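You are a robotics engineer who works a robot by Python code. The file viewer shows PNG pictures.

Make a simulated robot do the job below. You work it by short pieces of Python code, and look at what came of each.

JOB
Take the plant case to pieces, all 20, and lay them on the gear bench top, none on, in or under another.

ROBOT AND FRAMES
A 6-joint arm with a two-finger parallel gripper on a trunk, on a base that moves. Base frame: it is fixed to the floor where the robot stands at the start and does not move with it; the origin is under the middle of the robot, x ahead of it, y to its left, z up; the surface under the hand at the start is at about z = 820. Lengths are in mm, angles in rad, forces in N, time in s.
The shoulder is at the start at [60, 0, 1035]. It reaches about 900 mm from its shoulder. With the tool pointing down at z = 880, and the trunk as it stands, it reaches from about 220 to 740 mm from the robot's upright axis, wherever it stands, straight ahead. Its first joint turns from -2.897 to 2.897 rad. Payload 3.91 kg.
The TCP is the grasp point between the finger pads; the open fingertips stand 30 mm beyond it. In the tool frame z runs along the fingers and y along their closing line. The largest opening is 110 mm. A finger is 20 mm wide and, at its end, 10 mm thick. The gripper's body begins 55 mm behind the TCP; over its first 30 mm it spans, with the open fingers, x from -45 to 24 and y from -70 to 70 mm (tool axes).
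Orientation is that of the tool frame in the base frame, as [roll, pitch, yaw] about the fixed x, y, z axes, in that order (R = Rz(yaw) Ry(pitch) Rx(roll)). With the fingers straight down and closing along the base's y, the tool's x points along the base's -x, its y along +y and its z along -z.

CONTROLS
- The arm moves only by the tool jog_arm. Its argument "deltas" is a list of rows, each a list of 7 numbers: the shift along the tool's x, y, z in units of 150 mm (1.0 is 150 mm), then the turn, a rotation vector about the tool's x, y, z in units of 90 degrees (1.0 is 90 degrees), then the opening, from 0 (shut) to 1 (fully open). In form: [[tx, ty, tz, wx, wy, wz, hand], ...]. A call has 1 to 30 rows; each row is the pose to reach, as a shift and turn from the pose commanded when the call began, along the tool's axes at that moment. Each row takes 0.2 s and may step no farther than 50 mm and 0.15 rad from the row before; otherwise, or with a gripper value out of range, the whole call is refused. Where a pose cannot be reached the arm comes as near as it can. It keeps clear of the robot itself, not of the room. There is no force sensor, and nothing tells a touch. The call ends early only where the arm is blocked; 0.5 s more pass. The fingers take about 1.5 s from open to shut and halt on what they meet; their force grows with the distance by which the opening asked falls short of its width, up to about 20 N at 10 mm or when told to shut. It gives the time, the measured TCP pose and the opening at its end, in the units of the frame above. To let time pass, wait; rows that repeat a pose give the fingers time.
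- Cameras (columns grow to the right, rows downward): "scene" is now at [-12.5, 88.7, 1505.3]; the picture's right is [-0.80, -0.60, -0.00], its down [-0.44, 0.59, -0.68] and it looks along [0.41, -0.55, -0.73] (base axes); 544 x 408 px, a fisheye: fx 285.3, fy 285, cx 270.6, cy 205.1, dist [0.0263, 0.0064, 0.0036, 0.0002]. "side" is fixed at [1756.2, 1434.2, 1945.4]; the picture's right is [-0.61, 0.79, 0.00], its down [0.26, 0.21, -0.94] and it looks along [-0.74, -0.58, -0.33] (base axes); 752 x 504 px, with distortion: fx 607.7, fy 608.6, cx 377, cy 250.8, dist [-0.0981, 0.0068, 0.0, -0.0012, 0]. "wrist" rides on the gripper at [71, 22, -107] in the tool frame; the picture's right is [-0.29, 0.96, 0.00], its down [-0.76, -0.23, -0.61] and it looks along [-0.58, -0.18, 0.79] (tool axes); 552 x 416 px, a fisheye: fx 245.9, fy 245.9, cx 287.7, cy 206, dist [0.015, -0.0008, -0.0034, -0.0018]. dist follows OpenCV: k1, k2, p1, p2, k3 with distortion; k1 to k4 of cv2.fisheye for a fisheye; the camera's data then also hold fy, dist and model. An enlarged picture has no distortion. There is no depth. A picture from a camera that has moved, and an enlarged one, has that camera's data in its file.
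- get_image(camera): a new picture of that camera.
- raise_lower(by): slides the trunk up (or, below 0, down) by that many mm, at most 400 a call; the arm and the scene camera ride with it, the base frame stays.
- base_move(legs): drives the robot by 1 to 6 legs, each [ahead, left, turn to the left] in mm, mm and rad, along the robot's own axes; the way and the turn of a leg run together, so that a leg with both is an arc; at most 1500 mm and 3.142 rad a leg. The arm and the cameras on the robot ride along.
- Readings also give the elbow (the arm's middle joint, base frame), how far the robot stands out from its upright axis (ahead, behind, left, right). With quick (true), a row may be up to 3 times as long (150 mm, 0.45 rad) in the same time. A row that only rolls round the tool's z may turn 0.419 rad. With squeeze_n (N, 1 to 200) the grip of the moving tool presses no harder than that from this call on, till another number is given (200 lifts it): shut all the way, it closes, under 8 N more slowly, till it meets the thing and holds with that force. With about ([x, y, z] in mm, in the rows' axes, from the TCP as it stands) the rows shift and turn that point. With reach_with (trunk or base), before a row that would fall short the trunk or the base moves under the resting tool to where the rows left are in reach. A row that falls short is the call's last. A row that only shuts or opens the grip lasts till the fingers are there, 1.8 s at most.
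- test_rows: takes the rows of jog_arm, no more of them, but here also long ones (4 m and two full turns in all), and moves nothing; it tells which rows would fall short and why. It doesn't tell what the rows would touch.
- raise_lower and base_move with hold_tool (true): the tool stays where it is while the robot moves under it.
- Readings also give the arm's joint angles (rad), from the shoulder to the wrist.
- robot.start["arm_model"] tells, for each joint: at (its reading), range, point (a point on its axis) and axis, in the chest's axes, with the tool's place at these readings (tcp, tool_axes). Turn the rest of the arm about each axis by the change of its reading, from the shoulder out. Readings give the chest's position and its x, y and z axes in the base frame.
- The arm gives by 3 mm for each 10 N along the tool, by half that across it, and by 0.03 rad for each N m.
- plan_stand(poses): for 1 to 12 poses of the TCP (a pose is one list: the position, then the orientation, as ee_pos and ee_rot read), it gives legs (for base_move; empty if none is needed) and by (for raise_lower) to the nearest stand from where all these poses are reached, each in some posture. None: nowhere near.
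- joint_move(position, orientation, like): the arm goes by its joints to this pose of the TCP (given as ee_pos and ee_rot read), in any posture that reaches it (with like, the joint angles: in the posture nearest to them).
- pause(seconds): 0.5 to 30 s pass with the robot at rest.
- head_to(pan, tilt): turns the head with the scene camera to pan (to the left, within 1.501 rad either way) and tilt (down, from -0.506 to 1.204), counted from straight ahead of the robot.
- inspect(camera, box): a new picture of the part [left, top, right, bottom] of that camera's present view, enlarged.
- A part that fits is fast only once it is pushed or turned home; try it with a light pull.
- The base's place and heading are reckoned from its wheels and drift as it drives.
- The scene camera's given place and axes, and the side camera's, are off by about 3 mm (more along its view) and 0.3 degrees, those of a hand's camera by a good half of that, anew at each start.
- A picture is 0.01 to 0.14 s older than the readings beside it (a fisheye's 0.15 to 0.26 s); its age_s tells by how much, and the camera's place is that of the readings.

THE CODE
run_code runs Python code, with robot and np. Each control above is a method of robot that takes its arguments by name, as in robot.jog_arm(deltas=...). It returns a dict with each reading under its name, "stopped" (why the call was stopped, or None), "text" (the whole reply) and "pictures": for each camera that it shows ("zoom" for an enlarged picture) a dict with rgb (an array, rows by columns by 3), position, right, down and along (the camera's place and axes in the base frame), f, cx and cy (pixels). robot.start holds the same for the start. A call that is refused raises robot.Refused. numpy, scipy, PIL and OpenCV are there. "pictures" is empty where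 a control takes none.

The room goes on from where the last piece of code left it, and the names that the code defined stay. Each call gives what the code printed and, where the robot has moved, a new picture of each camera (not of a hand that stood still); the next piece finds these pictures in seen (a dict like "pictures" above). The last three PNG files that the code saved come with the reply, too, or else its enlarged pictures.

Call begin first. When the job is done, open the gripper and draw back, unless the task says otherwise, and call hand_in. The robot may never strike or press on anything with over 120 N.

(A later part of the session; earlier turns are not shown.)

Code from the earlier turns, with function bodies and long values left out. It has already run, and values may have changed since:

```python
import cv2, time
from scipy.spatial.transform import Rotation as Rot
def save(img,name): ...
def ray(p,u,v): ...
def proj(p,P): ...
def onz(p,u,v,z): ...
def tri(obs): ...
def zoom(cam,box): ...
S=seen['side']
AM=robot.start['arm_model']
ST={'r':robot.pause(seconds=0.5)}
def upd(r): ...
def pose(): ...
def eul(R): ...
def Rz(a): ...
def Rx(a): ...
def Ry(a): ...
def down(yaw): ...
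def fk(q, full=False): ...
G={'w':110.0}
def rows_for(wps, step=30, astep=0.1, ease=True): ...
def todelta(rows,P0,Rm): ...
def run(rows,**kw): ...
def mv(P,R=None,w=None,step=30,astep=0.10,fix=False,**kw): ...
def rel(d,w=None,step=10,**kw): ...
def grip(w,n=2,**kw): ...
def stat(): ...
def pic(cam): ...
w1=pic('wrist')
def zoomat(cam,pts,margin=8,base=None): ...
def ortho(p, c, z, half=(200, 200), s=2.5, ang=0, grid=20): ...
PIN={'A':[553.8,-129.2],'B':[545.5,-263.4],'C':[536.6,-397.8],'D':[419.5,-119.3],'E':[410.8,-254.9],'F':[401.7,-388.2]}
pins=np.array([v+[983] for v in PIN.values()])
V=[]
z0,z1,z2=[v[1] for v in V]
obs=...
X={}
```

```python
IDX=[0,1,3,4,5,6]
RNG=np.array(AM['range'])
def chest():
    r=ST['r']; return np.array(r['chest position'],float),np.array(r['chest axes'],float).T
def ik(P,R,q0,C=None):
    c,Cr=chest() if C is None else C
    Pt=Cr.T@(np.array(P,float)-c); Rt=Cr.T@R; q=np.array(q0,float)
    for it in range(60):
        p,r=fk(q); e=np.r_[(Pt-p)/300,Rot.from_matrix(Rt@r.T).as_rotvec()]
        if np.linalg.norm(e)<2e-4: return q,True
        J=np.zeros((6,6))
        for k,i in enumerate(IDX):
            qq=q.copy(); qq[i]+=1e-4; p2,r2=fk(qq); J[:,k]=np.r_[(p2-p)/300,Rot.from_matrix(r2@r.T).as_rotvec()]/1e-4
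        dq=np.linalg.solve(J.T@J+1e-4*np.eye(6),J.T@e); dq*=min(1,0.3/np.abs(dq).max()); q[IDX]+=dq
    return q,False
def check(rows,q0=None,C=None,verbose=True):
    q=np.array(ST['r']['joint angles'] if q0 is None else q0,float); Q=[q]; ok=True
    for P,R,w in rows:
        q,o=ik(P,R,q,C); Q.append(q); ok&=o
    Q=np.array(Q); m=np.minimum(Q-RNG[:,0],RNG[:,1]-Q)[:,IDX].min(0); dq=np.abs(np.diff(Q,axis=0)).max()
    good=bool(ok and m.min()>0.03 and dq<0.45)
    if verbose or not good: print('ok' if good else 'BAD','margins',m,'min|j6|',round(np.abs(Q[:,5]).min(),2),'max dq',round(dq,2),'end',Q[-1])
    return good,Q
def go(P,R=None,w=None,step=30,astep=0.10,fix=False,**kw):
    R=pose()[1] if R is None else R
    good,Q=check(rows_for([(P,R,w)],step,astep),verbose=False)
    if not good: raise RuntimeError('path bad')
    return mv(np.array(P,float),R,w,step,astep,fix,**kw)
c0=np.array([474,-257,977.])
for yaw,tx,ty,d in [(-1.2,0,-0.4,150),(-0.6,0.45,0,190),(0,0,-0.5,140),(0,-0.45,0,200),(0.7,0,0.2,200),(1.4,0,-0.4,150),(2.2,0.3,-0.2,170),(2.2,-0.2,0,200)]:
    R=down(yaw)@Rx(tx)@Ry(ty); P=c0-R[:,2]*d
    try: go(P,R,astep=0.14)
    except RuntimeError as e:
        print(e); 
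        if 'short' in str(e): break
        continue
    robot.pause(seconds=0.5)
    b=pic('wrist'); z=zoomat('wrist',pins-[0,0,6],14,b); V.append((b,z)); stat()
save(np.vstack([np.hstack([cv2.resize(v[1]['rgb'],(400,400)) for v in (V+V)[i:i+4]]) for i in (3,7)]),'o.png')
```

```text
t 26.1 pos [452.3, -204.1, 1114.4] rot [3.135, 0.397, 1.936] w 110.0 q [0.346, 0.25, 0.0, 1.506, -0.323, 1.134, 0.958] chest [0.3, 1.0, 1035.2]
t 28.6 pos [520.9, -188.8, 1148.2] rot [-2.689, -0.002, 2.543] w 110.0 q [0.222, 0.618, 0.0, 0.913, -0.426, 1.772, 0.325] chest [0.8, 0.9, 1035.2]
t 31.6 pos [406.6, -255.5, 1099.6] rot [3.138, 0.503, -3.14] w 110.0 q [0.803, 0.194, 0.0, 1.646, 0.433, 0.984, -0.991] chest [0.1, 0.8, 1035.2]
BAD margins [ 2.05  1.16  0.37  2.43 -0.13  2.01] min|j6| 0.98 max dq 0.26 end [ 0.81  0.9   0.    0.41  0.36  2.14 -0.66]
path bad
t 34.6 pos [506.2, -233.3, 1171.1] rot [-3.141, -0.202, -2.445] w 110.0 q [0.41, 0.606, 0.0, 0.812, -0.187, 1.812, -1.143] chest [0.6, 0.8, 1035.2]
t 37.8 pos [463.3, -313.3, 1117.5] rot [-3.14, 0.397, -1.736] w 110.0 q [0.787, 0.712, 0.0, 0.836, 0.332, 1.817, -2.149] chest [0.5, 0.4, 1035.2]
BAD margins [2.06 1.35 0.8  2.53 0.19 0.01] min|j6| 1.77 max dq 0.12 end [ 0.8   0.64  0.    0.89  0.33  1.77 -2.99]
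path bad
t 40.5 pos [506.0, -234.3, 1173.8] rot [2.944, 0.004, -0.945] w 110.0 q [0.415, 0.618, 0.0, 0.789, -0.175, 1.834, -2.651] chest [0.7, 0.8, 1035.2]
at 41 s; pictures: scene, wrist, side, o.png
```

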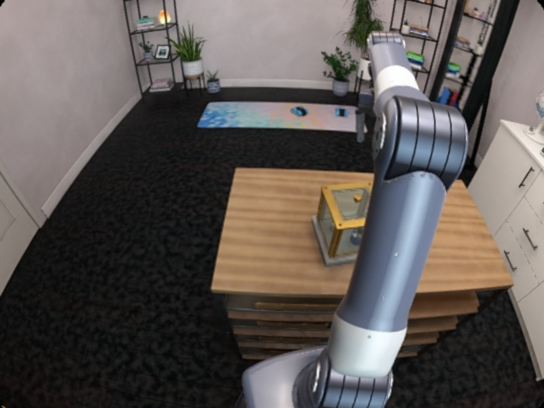

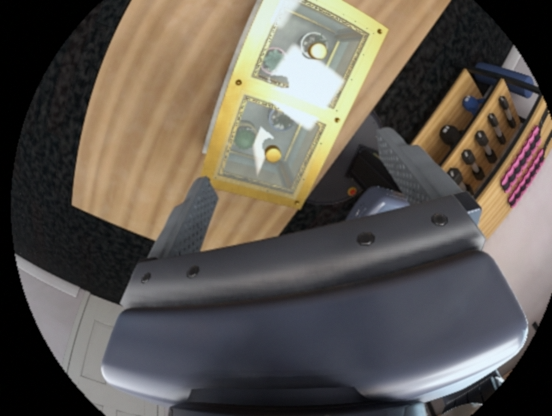

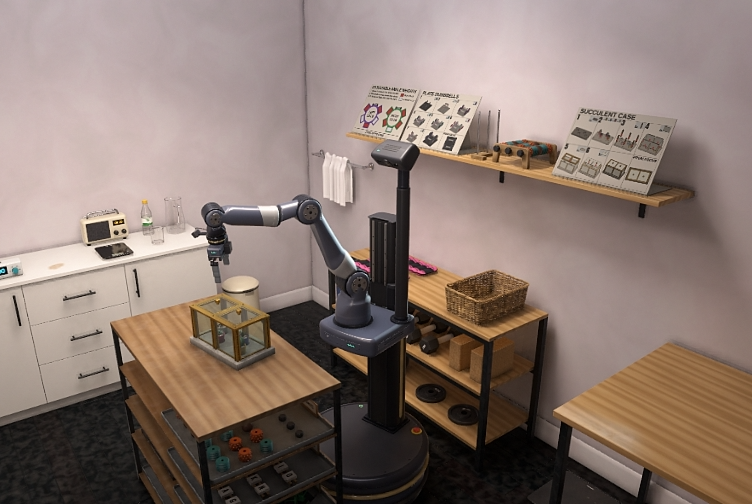

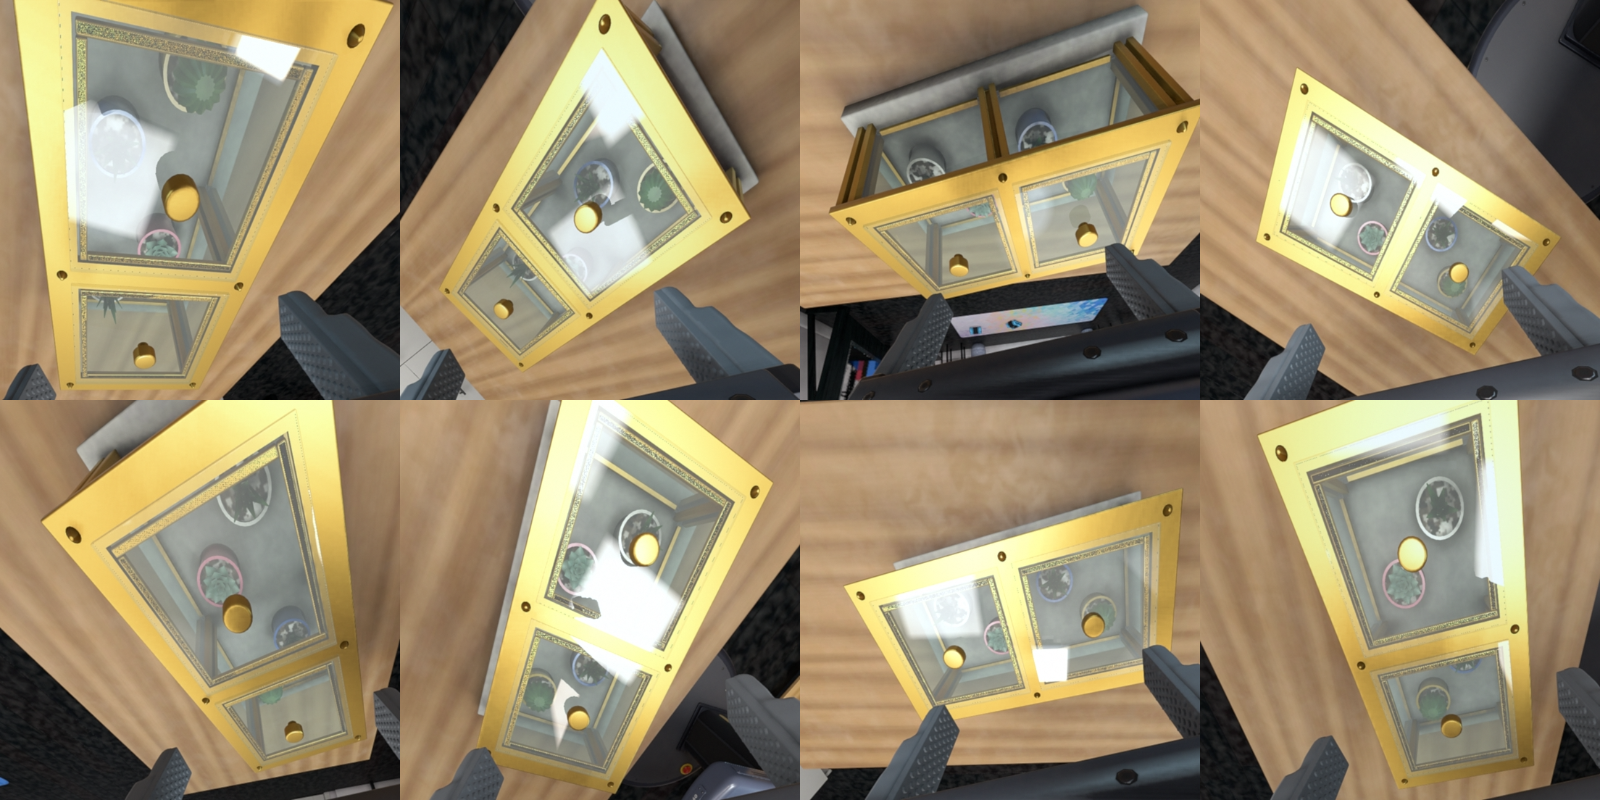

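```python
from scipy.optimize import least_squares
from scipy import ndimage as ndi
OB=[]; tiles=[]
for vi,(b,z) in enumerate(V):
    row=[]
    for k in 'ABCDEF':
        c=X[k].copy(); c[2]=978
        im=ortho(z,c[:2],978,(12,12),5,grid=0); g=im[...,0].astype(float)
        bg=np.percentile(g[g>20],70) if (g>20).sum()>100 else 0
        m=ndi.binary_fill_holes(ndi.binary_closing((g<0.8*bg),iterations=2))
        lab,n=ndi.label(m); best=None
        for i in range(1,n+1):
            yy,xx=np.nonzero(lab==i)
            if 500<len(yy)<2000 and yy.min()>3 and xx.min()>3 and yy.max()<116 and xx.max()<116 and np.hypot(yy.mean()-60,xx.mean()-60)<35: best=(yy.mean(),xx.mean())
        if best is not None:
            P=np.array([c[0]+12-best[0]/5,c[1]+12-best[1]/5,978]); uv=proj(z,P)[0]
            OB.append((vi,k,uv)); cv2.circle(im,(int(best[1]),int(best[0])),2,(0,255,0),-1)
        row.append(im)
    tiles.append(np.vstack(row))
save(np.hstack(tiles),'o.png')
def corr(p,x=None):
    x=CAL if x is None else x
    Rc=np.c_[p['right'],p['down'],p['along']]; R2=Rc@Rot.from_rotvec(x[3:6]).as_matrix()
    q=dict(p); q['position']=np.array(p['position'])+Rc@x[:3]; q['right'],q['down'],q['along']=R2.T
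    return q
def res(x):
    r=[]
    for vi,k,uv in OB:
        o,w=ray(corr(V[vi][1],x),*uv); Xk=x[6+3*'ABCDEF'.index(k):][:3]; r+=list(np.cross(w,Xk-o))
    return np.r_[r,x[:3]/2*0.5,x[3:6]/0.003*0.5]
s=least_squares(res,np.r_[np.zeros(6),np.concatenate([X[k] for k in 'ABCDEF'])],loss='soft_l1',x_scale=np.r_[1,1,1,.003,.003,.003,np.ones(18)])
CAL=s.x[:6]; print(CAL[:3],np.degrees(CAL[3:])); print(s.x[6:].reshape(6,3)); e=np.linalg.norm(res(s.x)[:-6].reshape(-1,3),axis=1); print(e)
```

```text
[-1.67  0.56  2.64] [-0.07 -0.17  0.08]
[[ 550.55 -128.16  981.82]
 [ 540.75 -262.52  981.91]
 [ 530.6  -396.06  982.94]
 [ 416.51 -118.31  981.35]
 [ 406.6  -252.63  981.47]
 [ 396.61 -386.57  982.24]]
[1.41 1.62 1.53 1.54 0.85 0.89 0.89 0.81 0.85 1.08 0.57 1.33 1.18 0.68
 1.16 1.28 1.26 1.29 1.42 0.68 0.94 1.07 0.93 1.09 1.22 1.14 0.16 1.
 1.24 1.56 1.9  1.64 1.79 1.72 1.48 1.05 0.92 1.11 0.69 0.56 0.69 1.
 0.53 0.61]
at 41 s; pictures: o.png
```

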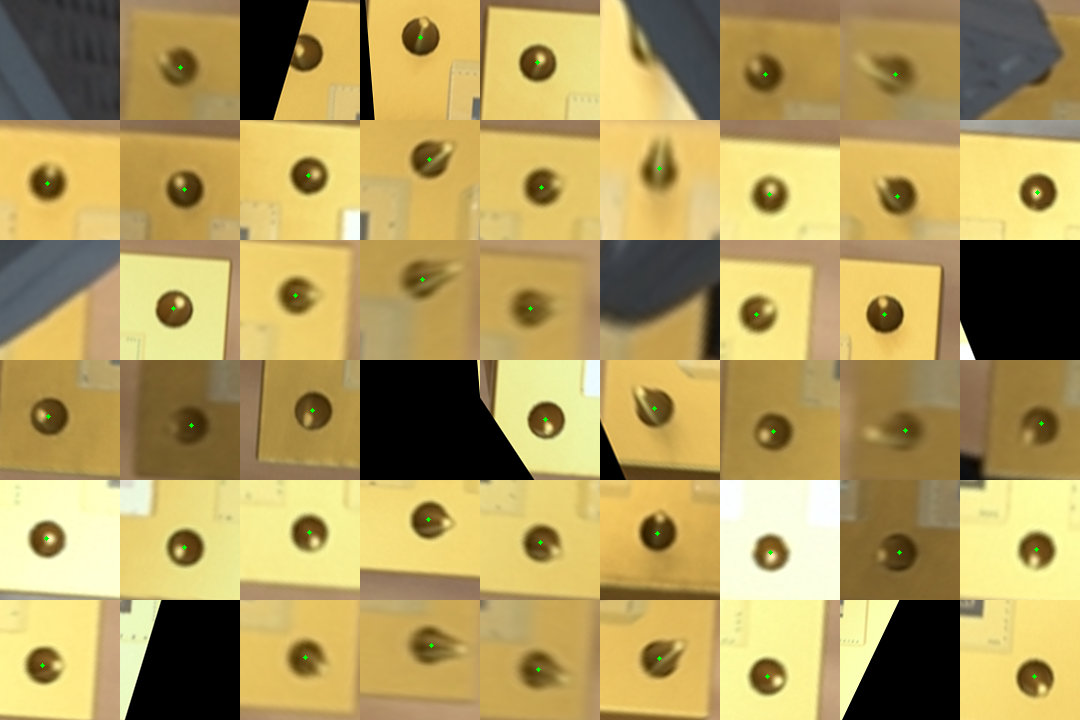

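```python
PINS=dict(zip('ABCDEF',s.x[6:].reshape(6,3)))
CC=np.mean(list(PINS.values()),0); CA=-0.074
def cs(a,b,z): return np.array([CC[0]+a*np.cos(CA)-b*np.sin(CA),CC[1]+a*np.sin(CA)+b*np.cos(CA),z])
def tocs(P):
    d=np.array(P)[:2]-CC[:2]; return np.array([d[0]*np.cos(CA)+d[1]*np.sin(CA),-d[0]*np.sin(CA)+d[1]*np.cos(CA),P[2]])
for k in ['k1','k2','fF','fD','fC']:
    P,e=tri([(corr(a[0]),a[1],a[2]) for a in obs[k]]); print(k,P,tocs(P),e)
def wpic(): return corr(pic('wrist'))
def wzoom(pts,margin=8): return corr(zoomat('wrist',pts,margin))
go([430,-230,1250],down(0),astep=0.14); robot.pause(seconds=0.5)
wa=wpic()
BA=np.radians(-14.5)
o1=ortho(wa,[524,-314],820,(320,540),1.1,BA,grid=50)
o2=ortho(pic('scene'),[524,-314],820,(320,540),1.1,BA,grid=50)
save(np.vstack([o1,o2]),'o.png')
```

```text
k1 [ 479.07 -190.09 1003.06] [   0.47   67.5  1003.06] [1.5, 0.6, 0.9]
k2 [ 468.95 -324.44 1001.93] [   0.31  -67.23 1001.93] [0.9, 0.5, 0.7]
fF [ 385.9  -397.2   979.64] [ -77.12 -145.93  979.64] [1.6, 1.6]
fD [ 407.2  -107.67  982.87] [-77.29 144.39 982.87] [1.5, 0.4, 1.1]
fC [ 539.75 -406.68  984.22] [  77.   -144.01  984.22] [0.2, 0.2]
at 46 s; pictures: scene, wrist, side, o.png
```

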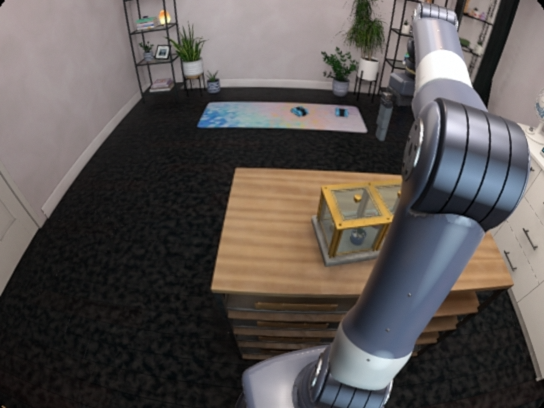

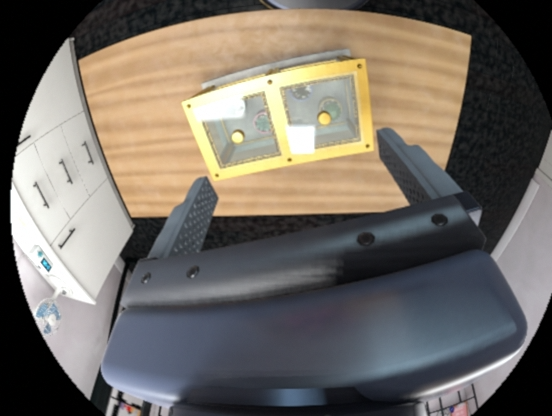

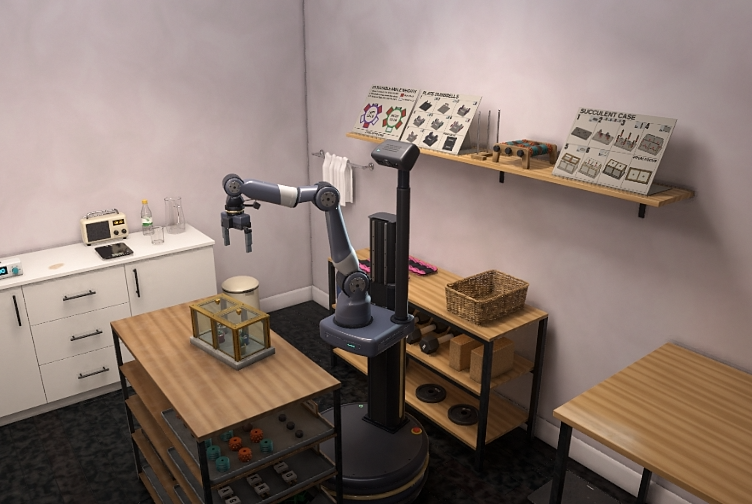

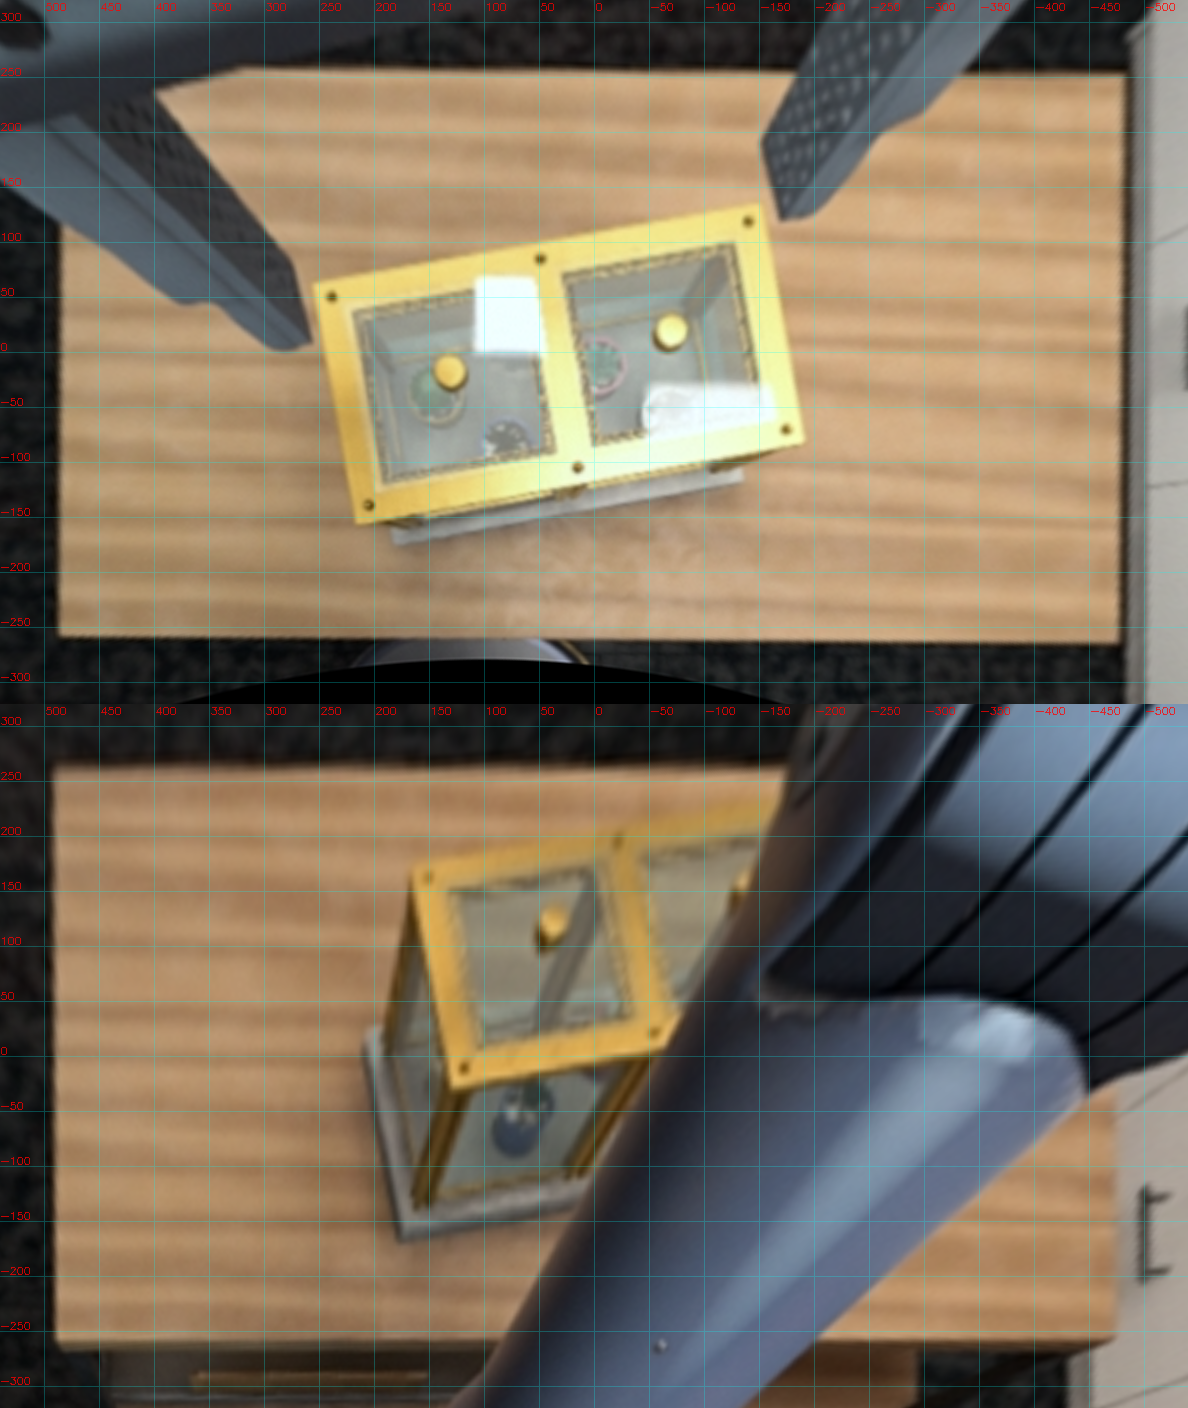

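```python
BA=np.radians(-14.75); BC=np.array([524,-314])+4*np.array([-np.sin(BA),np.cos(BA)])
def bn(p,q,z): return np.array([BC[0]+p*np.cos(BA)-q*np.sin(BA),BC[1]+p*np.sin(BA)+q*np.cos(BA),z])
def tobn(P):
    d=np.array(P)[:2]-BC; return np.array([d[0]*np.cos(BA)+d[1]*np.sin(BA),-d[0]*np.sin(BA)+d[1]*np.cos(BA),P[2]])
def tp(x,y,z):
    P,R=pose(); return P+R@np.array([x,y,z],float)
def fz(m=8,zz=(0,50),x=25,y=40): return wzoom([tp(a,b,c) for a in (-x,x) for b in (-y,y) for c in zz],m)
def sz(P,h=80):
    return zoomat('side',[np.array(P)+np.array([a,b,c]) for a in (-h,h) for b in (-h,h) for c in (-h*0.8,h*0.8)],0,S)
def hz(P,h=80):
    return zoomat('scene',[np.array(P)+np.array([a,b,c]) for a in (-h,h) for b in (-h,h) for c in (-h*0.8,h*0.8)],0)
go(cs(0,67.3,1070),down(CA),w=50)
go(cs(0,67.3,1020),down(CA),step=12,fix=True); stat()
z=fz(); sz(cs(0,67,1000),50)
print(proj(z,[cs(0,67.3,1002.5),tp(0,0,17.5)]))
```

```text
t 50.7 pos [478.0, -190.0, 1020.1] rot [3.138, 0.006, 3.069] w 50.6 q [0.429, 0.508, 0.0, 1.408, 0.005, 1.22, -0.356] chest [0.5, 0.8, 1035.2]
[[300.71 301.02]
 [301.29 299.05]]
at 51 s; pictures: scene, wrist, side, 079_zoom.png, 080_zoom.png
```

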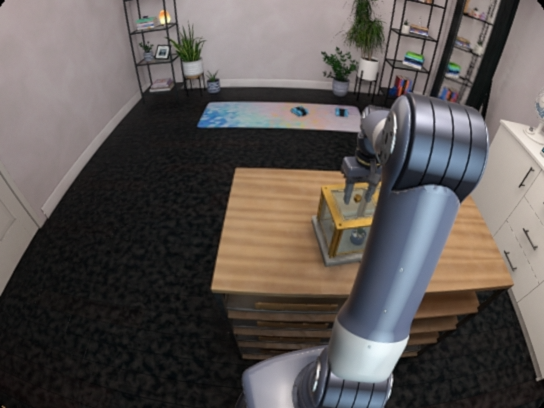

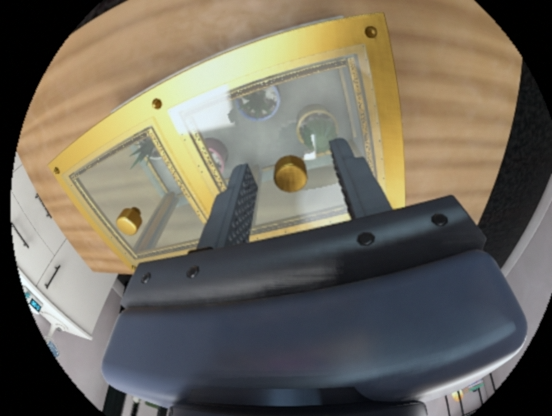

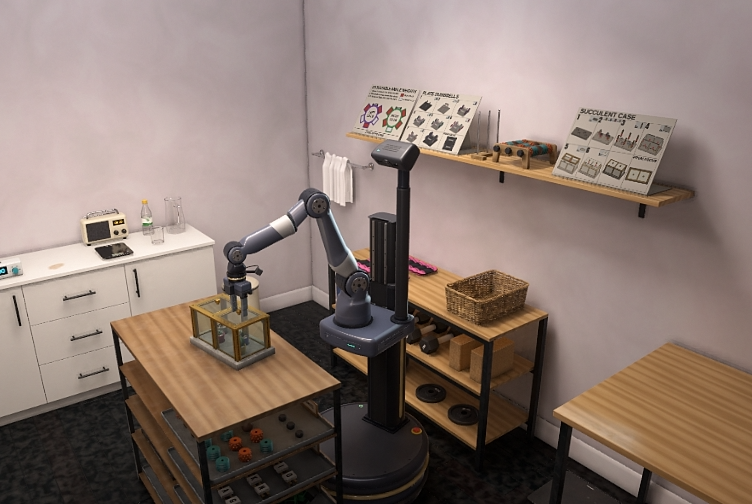

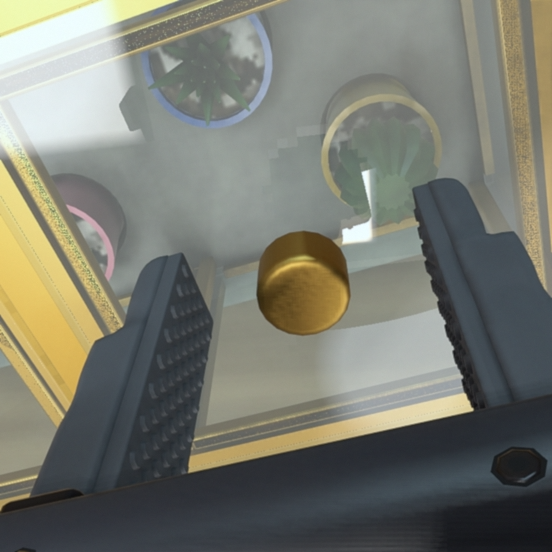

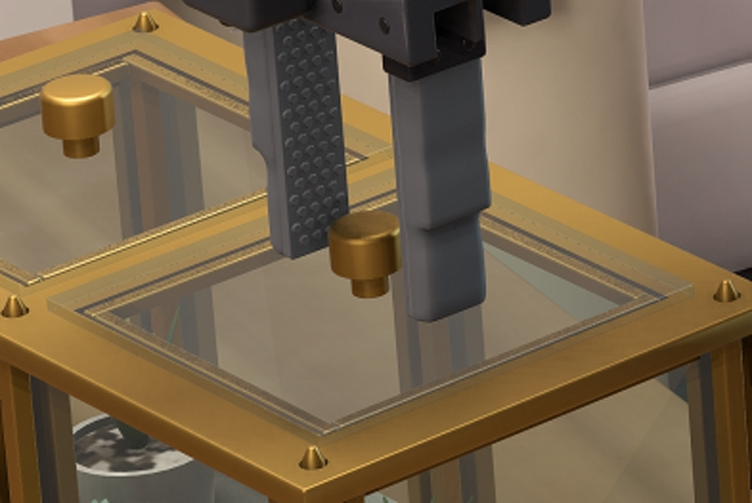

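```python
print(proj(z,[tp(10,-25.3,30),tp(-10,-25.3,30),tp(10,25.3,30)]))
print(grip(0,3,squeeze_n=20))
rel([0,0,12],step=4); stat()
rel([0,0,40],step=12); stat()
z=fz(8,(0,50),70,70); zs_=sz(cs(0,67,1020),70)
```

```text
[[180.64 262.07]
 [213.16 332.51]
 [401.69 199.12]]
19.1
t 53.8 pos [477.4, -189.8, 1031.3] rot [3.14, 0.004, 3.069] w 19.1 q [0.429, 0.497, 0.0, 1.386, 0.003, 1.257, -0.356] chest [0.6, 0.8, 1035.2]
t 55.4 pos [477.6, -189.3, 1072.7] rot [-3.141, 0.003, 3.066] w 19.1 q [0.428, 0.459, 0.0, 1.316, 0.003, 1.365, -0.354] chest [0.6, 0.8, 1035.2]
at 55 s; pictures: scene, wrist, side, 086_zoom.png, 087_zoom.png
```

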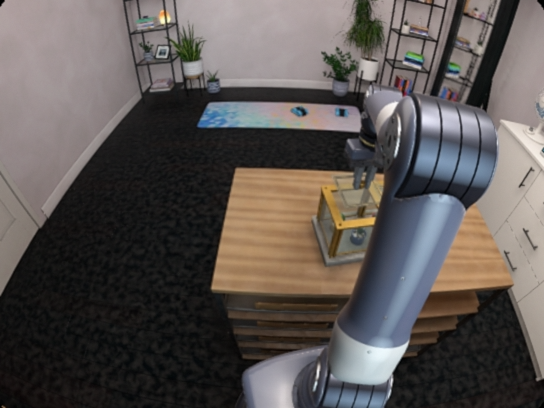

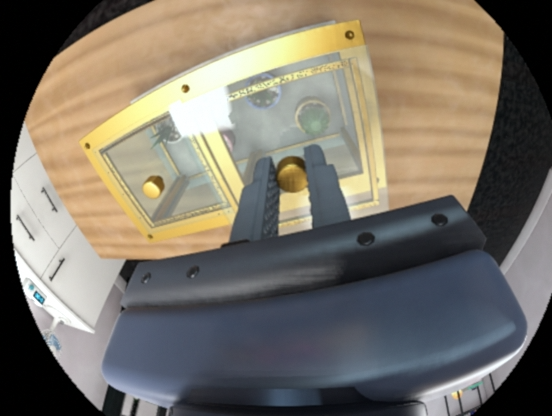

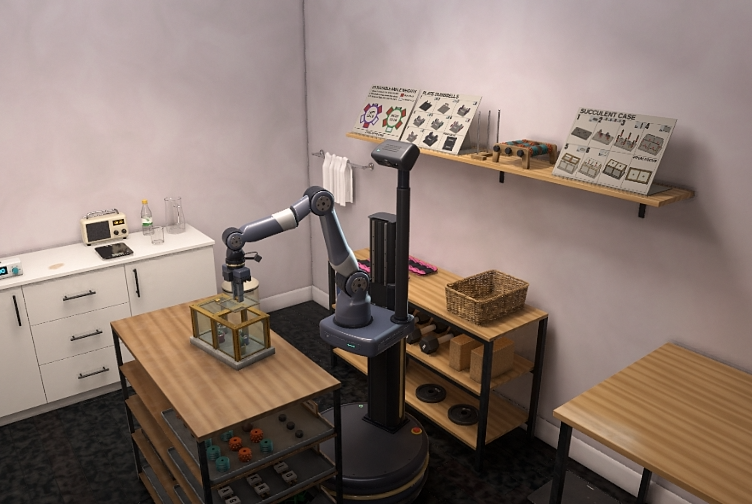

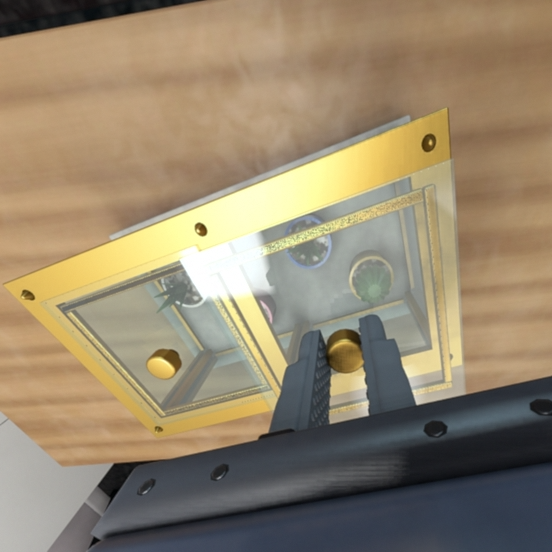

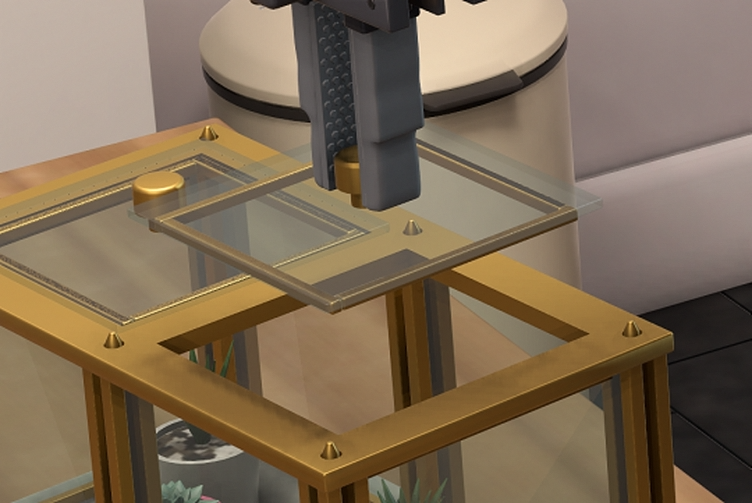

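```python
def nudge(d,w=None,n=1):
    # shift the commanded pose by d (base frame)
    P,R=pose(); w=G['w'] if w is None else w
    rows=[[float(a) for a in np.r_[R.T@np.array(d,float)*(i+1)/n/150,0,0,0,w/110]] for i in range(n)]
    G['w']=w
    return upd(robot.jog_arm(deltas=rows))
def feel(maxd=12,st=1.0,lag=1.6,verbose=True):
    z0=pose()[0][2]; zs=[]; hit=False
    for i in range(1,int(maxd/st)+1):
        nudge([0,0,-st]); z=pose()[0][2]; zs.append((z0-i*st,z))
        d=[b-a for a,b in zs]
        if len(d)>=2 and d[-1]-min(d+[0])>lag: hit=True; break
    if verbose: print('feel',hit,[(round(a,1),round(b,1)) for a,b in zs])
    return hit,zs
go(bn(-175,403,1072),down(BA),step=35)
go(bn(-175,403,885),step=30)
go(bn(-175,403,870),step=6,fix=True); stat()
feel(14,1.0,2.2)
z=sz(bn(-175,403,840),70)
```

```text
t 63.2 pos [458.6, 125.0, 868.8] rot [3.136, -0.001, 2.885] w 19.1 q [-0.3, 0.675, 0.0, 1.698, 0.009, 0.763, 0.552] chest [1.1, 0.7, 1034.6]
feel True [(np.float64(867.8), np.float64(868.0)), (np.float64(866.8), np.float64(867.5)), (np.float64(865.8), np.float64(865.9)), (np.float64(864.8), np.float64(865.5)), (np.float64(863.8), np.float64(865.4)), (np.float64(862.8), np.float64(863.1)), (np.float64(861.8), np.float64(862.8)), (np.float64(860.8), np.float64(862.8)), (np.float64(859.8), np.float64(862.7))]
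at 68 s; pictures: scene, wrist, side, 103_zoom.png
```

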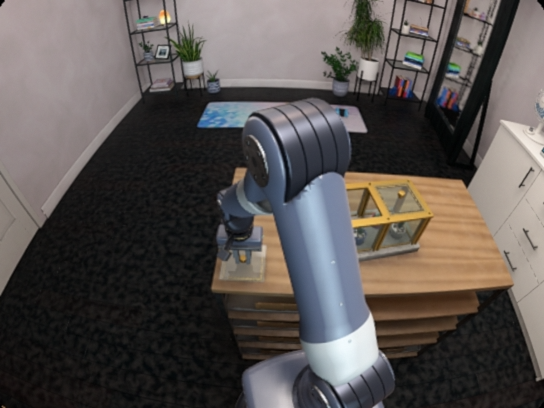

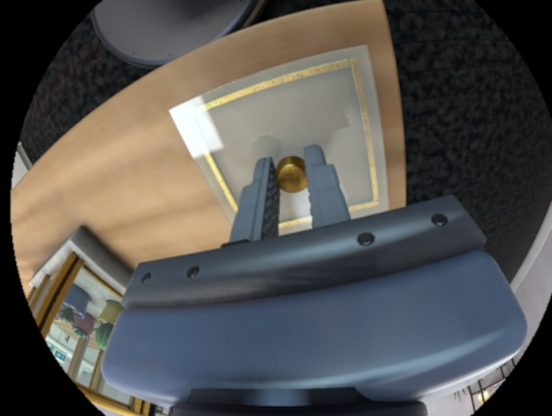

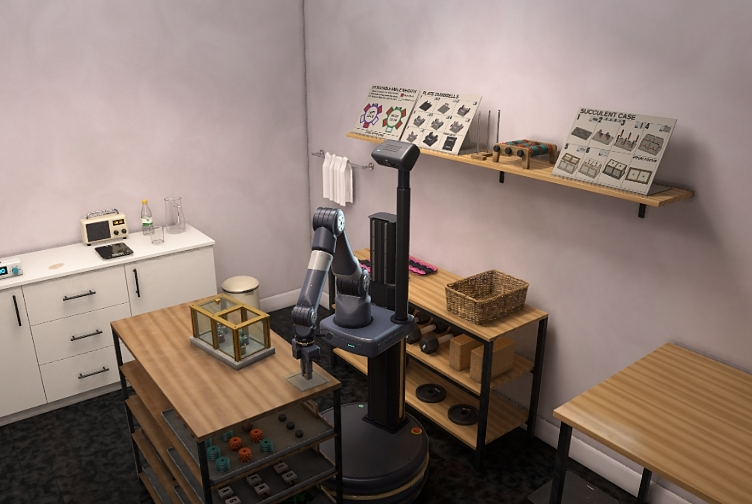

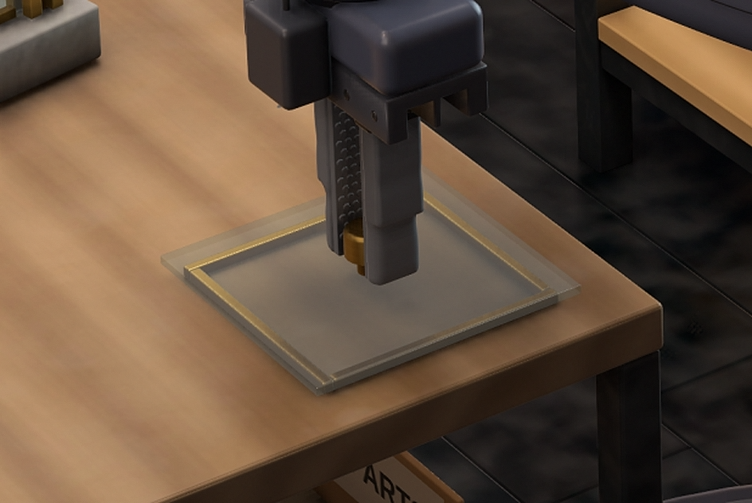

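```python
nudge([0,0,2]); grip(45,3)
rel([0,0,30],step=10); go(bn(-175,403,1075),step=40)
go(cs(0,-67.3,1075),down(CA),w=50,step=45)
go(cs(0,-67.3,1020),down(CA),step=12,fix=True); stat()
z=fz()
print(grip(0,3))
rel([0,0,12],step=4)
rel([0,0,45],step=12); stat()
zs_=sz(cs(0,-67,1020),70)
```

```text
t 79.3 pos [469.7, -323.6, 1020.5] rot [-3.14, 0.0, 3.066] w 50.0 q [0.67, 0.672, 0.0, 1.152, -0.002, 1.316, -0.595] chest [-0.1, 0.3, 1035.8]
19.0
t 83.7 pos [469.8, -322.6, 1076.6] rot [-3.14, 0.0, 3.066] w 19.0 q [0.668, 0.63, 0.0, 1.042, -0.002, 1.468, -0.593] chest [-0.1, 0.3, 1035.8]
at 84 s; pictures: scene, wrist, side, 114_zoom.png, 118_zoom.png
```

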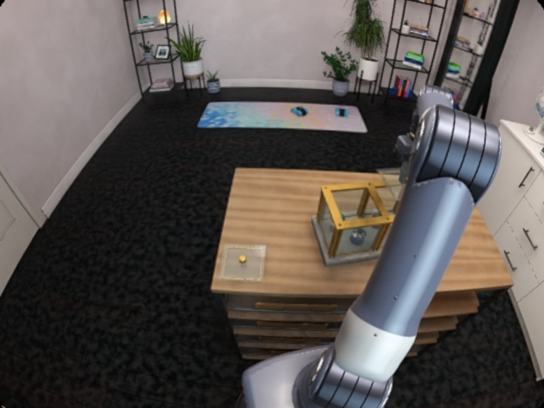

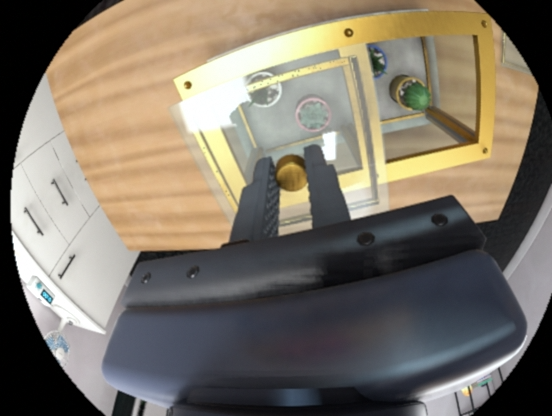

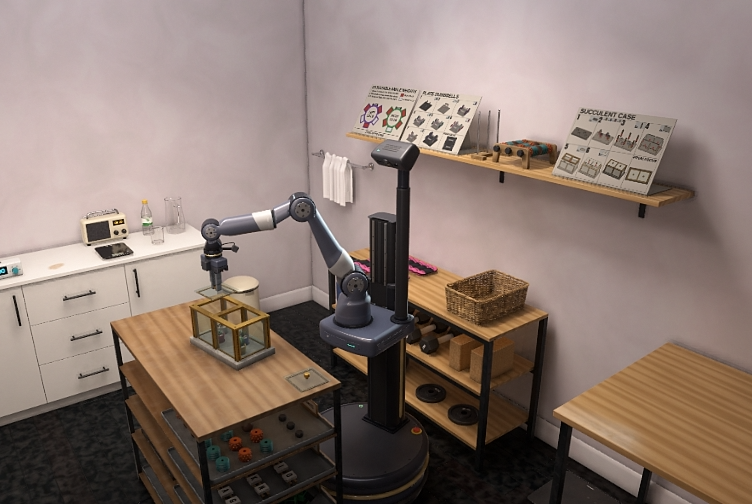

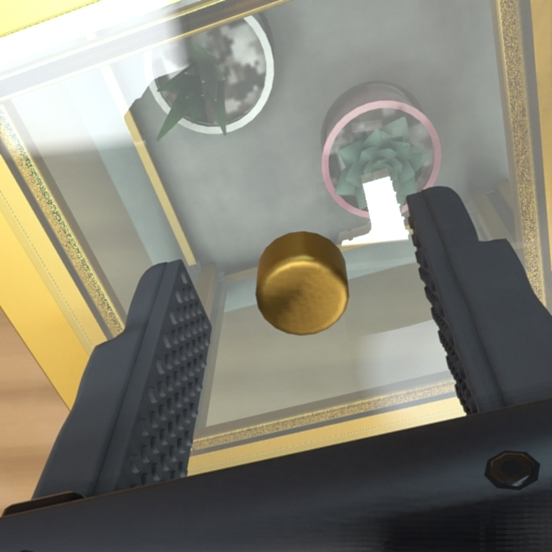

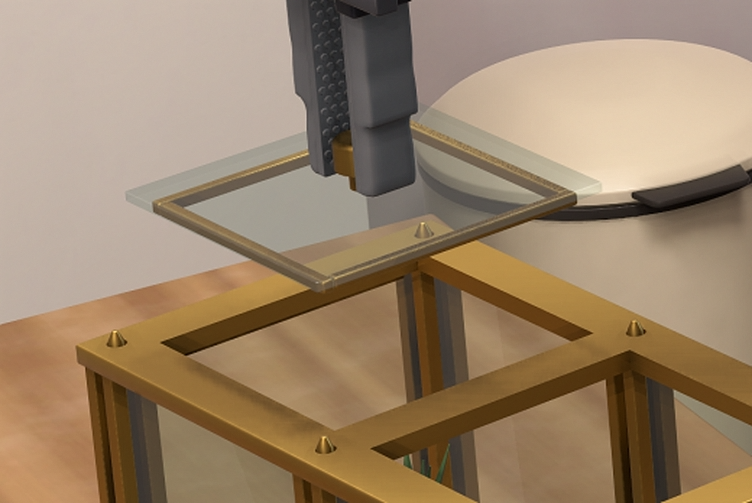

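```python
go(bn(-175,263,1076),down(BA),step=35)
go(bn(-175,263,885),step=25)
go(bn(-175,263,868),step=6,fix=True); stat()
hit,_=feel(10,1.0,2.2)
if hit:
    nudge([0,0,2]); grip(45,3); rel([0,0,30],step=10); go(bn(-175,263,1090),step=40)
    w=wpic(); save(ortho(w,bn(-120,280,0),826,(160,220),2,BA,grid=20),'o.png')
```

```text
t 91.5 pos [422.8, -9.9, 868.2] rot [3.141, -0.001, 2.887] w 19.0 q [0.03, 0.585, 0.0, 1.878, 0.002, 0.677, 0.223] chest [1.8, 0.4, 1034.2]
feel True [(np.float64(867.2), np.float64(869.1)), (np.float64(866.2), np.float64(866.9)), (np.float64(865.2), np.float64(865.6)), (np.float64(864.2), np.float64(865.5)), (np.float64(863.2), np.float64(865.0)), (np.float64(862.2), np.float64(863.2)), (np.float64(861.2), np.float64(861.2)), (np.float64(860.2), np.float64(861.2)), (np.float64(859.2), np.float64(861.2)), (np.float64(858.2), np.float64(861.2))]
at 101 s; pictures: scene, wrist, side, o.png
```

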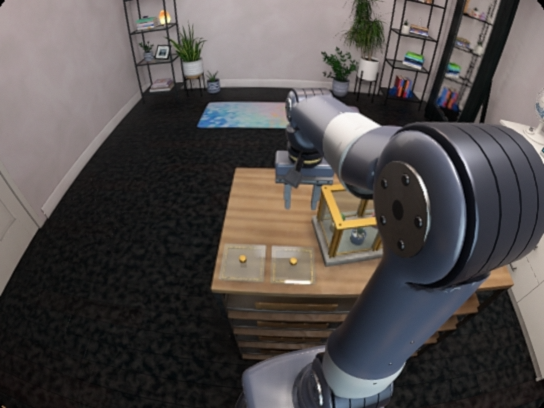

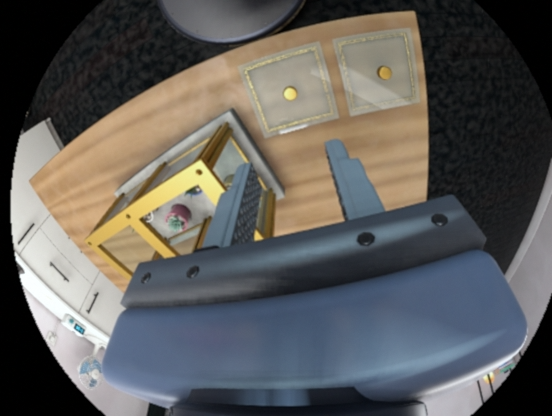

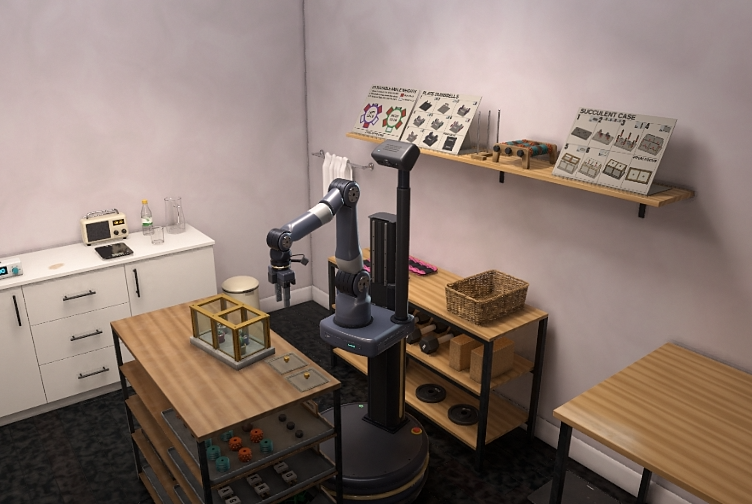

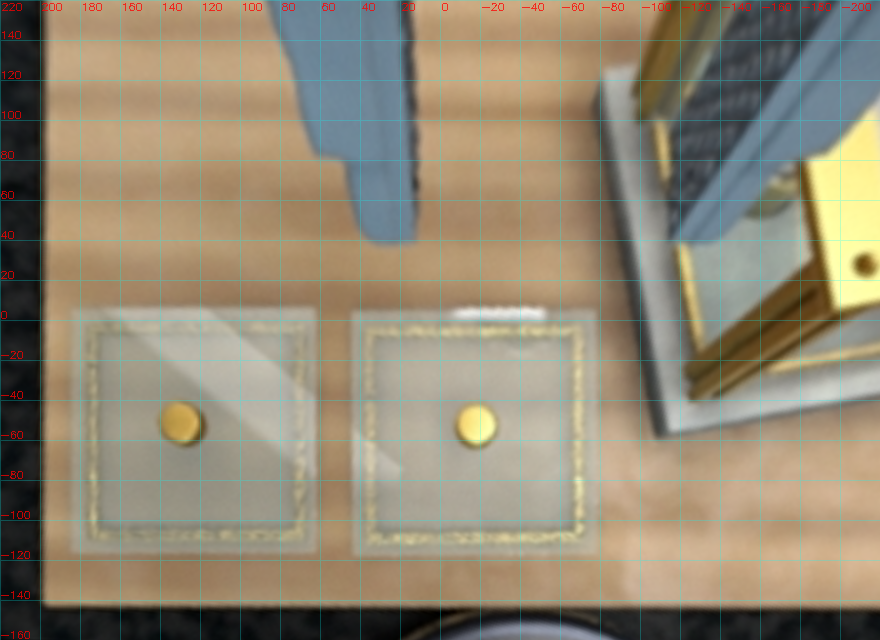

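```python
def vplane(p,P0,dirn,sr,zr,s=5,grid=5):
    # rectify on a vertical plane through P0 along horizontal dirn
    dirn=np.array([dirn[0],dirn[1],0.]); a=np.arange(sr[0],sr[1],1/s); zz=np.arange(zr[1],zr[0],-1/s)
    Z,A=np.meshgrid(zz,a,indexing='ij'); Pw=np.c_[P0[0]+A.ravel()*dirn[0],P0[1]+A.ravel()*dirn[1],Z.ravel()]
    uv=proj(p,Pw).astype(np.float32); im=cv2.remap(np.ascontiguousarray(p['rgb']),uv[:,0].reshape(Z.shape),uv[:,1].reshape(Z.shape),cv2.INTER_CUBIC)
    ov=im.copy()
    for g in np.arange(np.ceil(zr[0]/grid)*grid,zr[1],grid):
        r=int(round((zr[1]-g)*s)); cv2.line(ov,(0,r),(2000,r),(0,255,255),1); cv2.putText(im,'%d'%g,(0,r-2),0,0.35,(255,0,0),1)
    for g in np.arange(np.ceil(sr[0]/grid)*grid,sr[1],grid):
        q=int(round((g-sr[0])*s)); cv2.line(ov,(q,0),(q,2000),(0,255,255),1); cv2.putText(im,'%d'%g,(q+1,10),0,0.3,(255,0,0),1)
    return cv2.addWeighted(im,0.8,ov,0.2,0)
EA=np.array([np.cos(CA),np.sin(CA),0]); EB=np.array([-np.sin(CA),np.cos(CA),0]); EZ=np.array([0,0,1.])
go(cs(0,250,1040),down(CA-np.pi/2),w=110,astep=0.14)
go(cs(0,250,980),step=20); robot.pause(seconds=0.5)
z=wzoom([cs(a,144,h) for a in (-90,90) for h in (820,990)],4)
z2=wzoom([cs(a,144,h) for a in (-90,0) for h in (930,990)],4)
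save(np.hstack([vplane(z,cs(0,144.3,0),-EA,(-100,100),(810,1000),4,10),vplane(z2,cs(0,144.3,0),-EA,(30,100),(905,1000),8,5)]),'o.png')
save(z['rgb'],'z1.png'); save(z2['rgb'],'z2.png')
```

```text
at 106 s; pictures: scene, wrist, side, o.png, z1.png, z2.png
```

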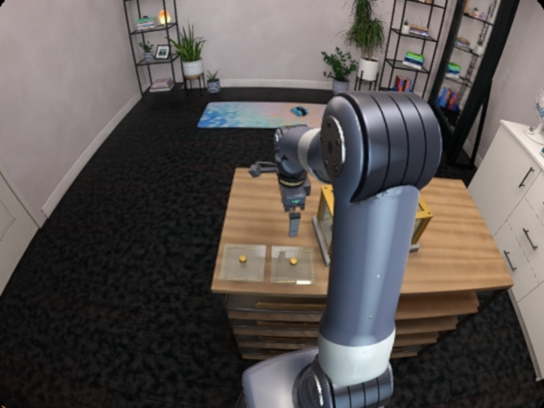

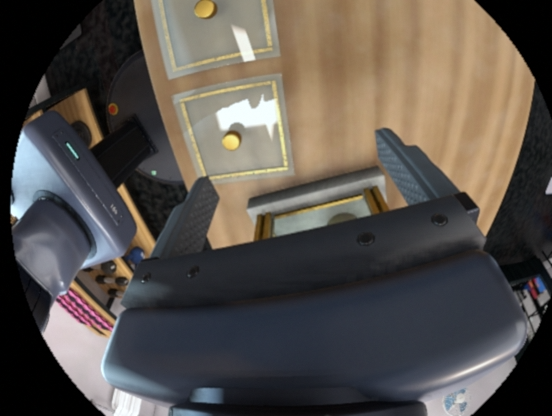

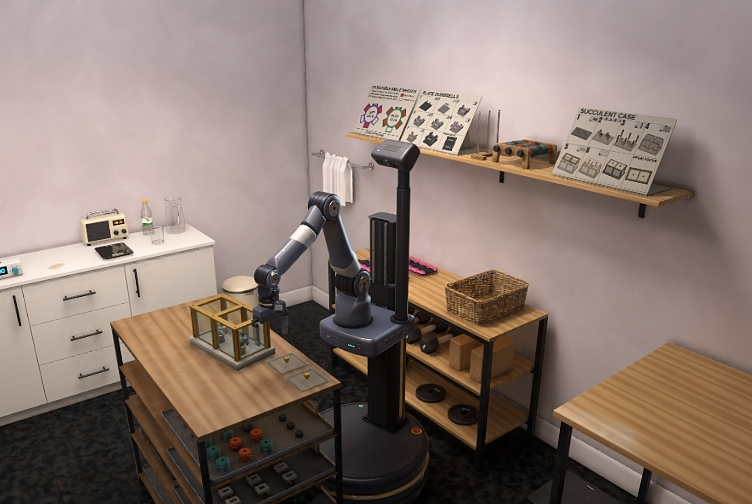

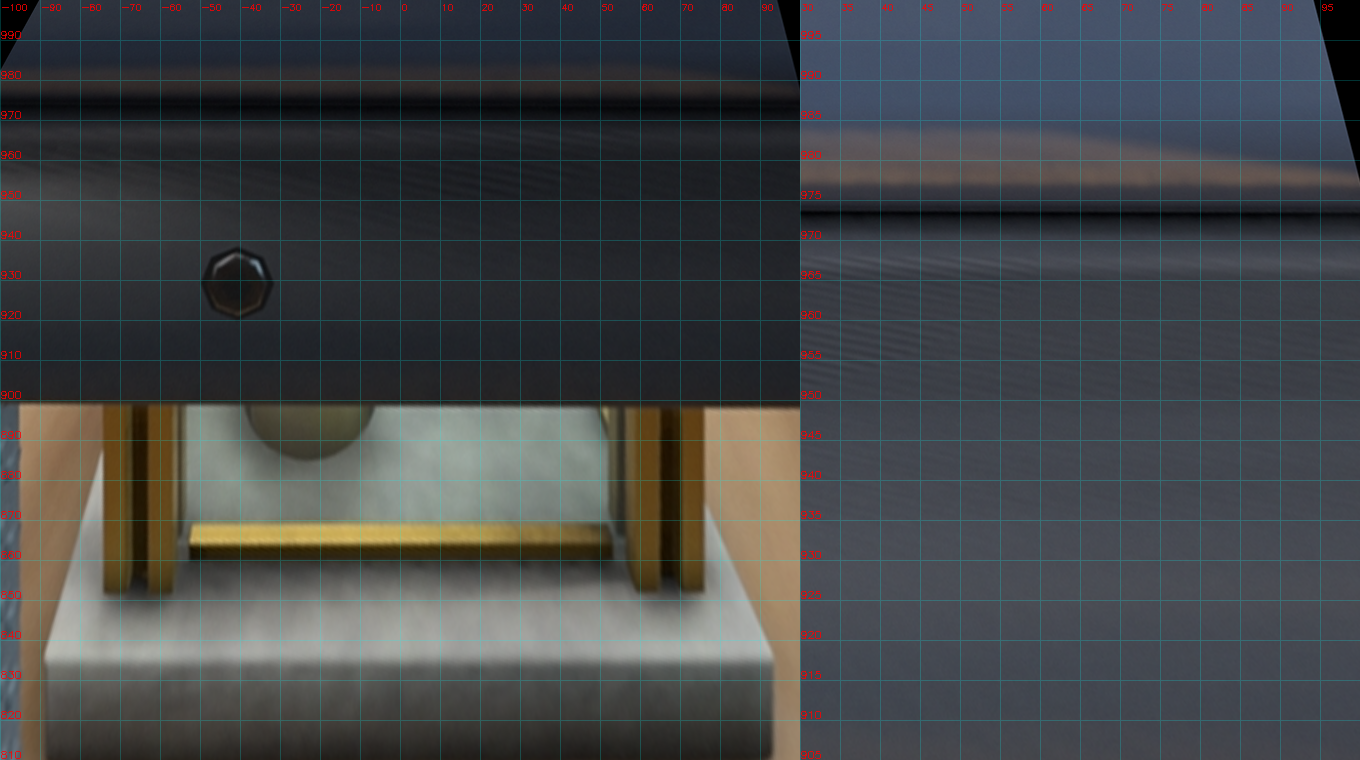

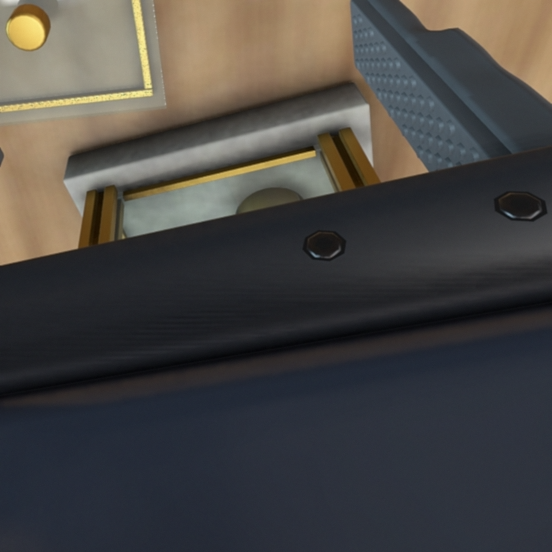

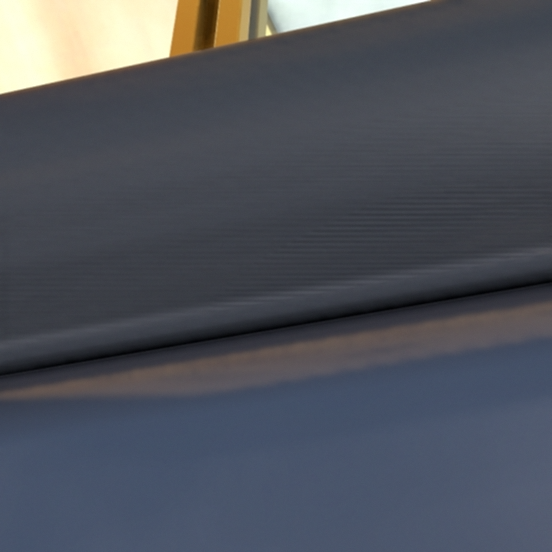

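```python
go(cs(0,230,975),down(CA-np.pi/2)@Ry(-0.7),step=20); robot.pause(seconds=0.5); stat()
z=wzoom([cs(a,144,h) for a in (-90,90) for h in (820,990)],4)
z2=wzoom([cs(a,144,h) for a in (-90,0) for h in (930,990)],4)
save(np.hstack([vplane(z,cs(0,144.3,0),-EA,(-100,100),(810,1000),4,10),vplane(z2,cs(0,144.3,0),-EA,(30,100),(905,1000),8,5)]),'o.png')
save(z['rgb'],'z1.png'); save(z2['rgb'],'z2.png')
```

```text
t 108.0 pos [491.9, -27.2, 975.1] rot [3.14, 0.695, 1.503] w 108.2 q [-0.23, 0.63, 0.0, 1.538, -0.691, 1.29, 2.176] chest [1.9, 0.5, 1034.2]
at 108 s; pictures: scene, wrist, side, o.png, z1.png, z2.png
```

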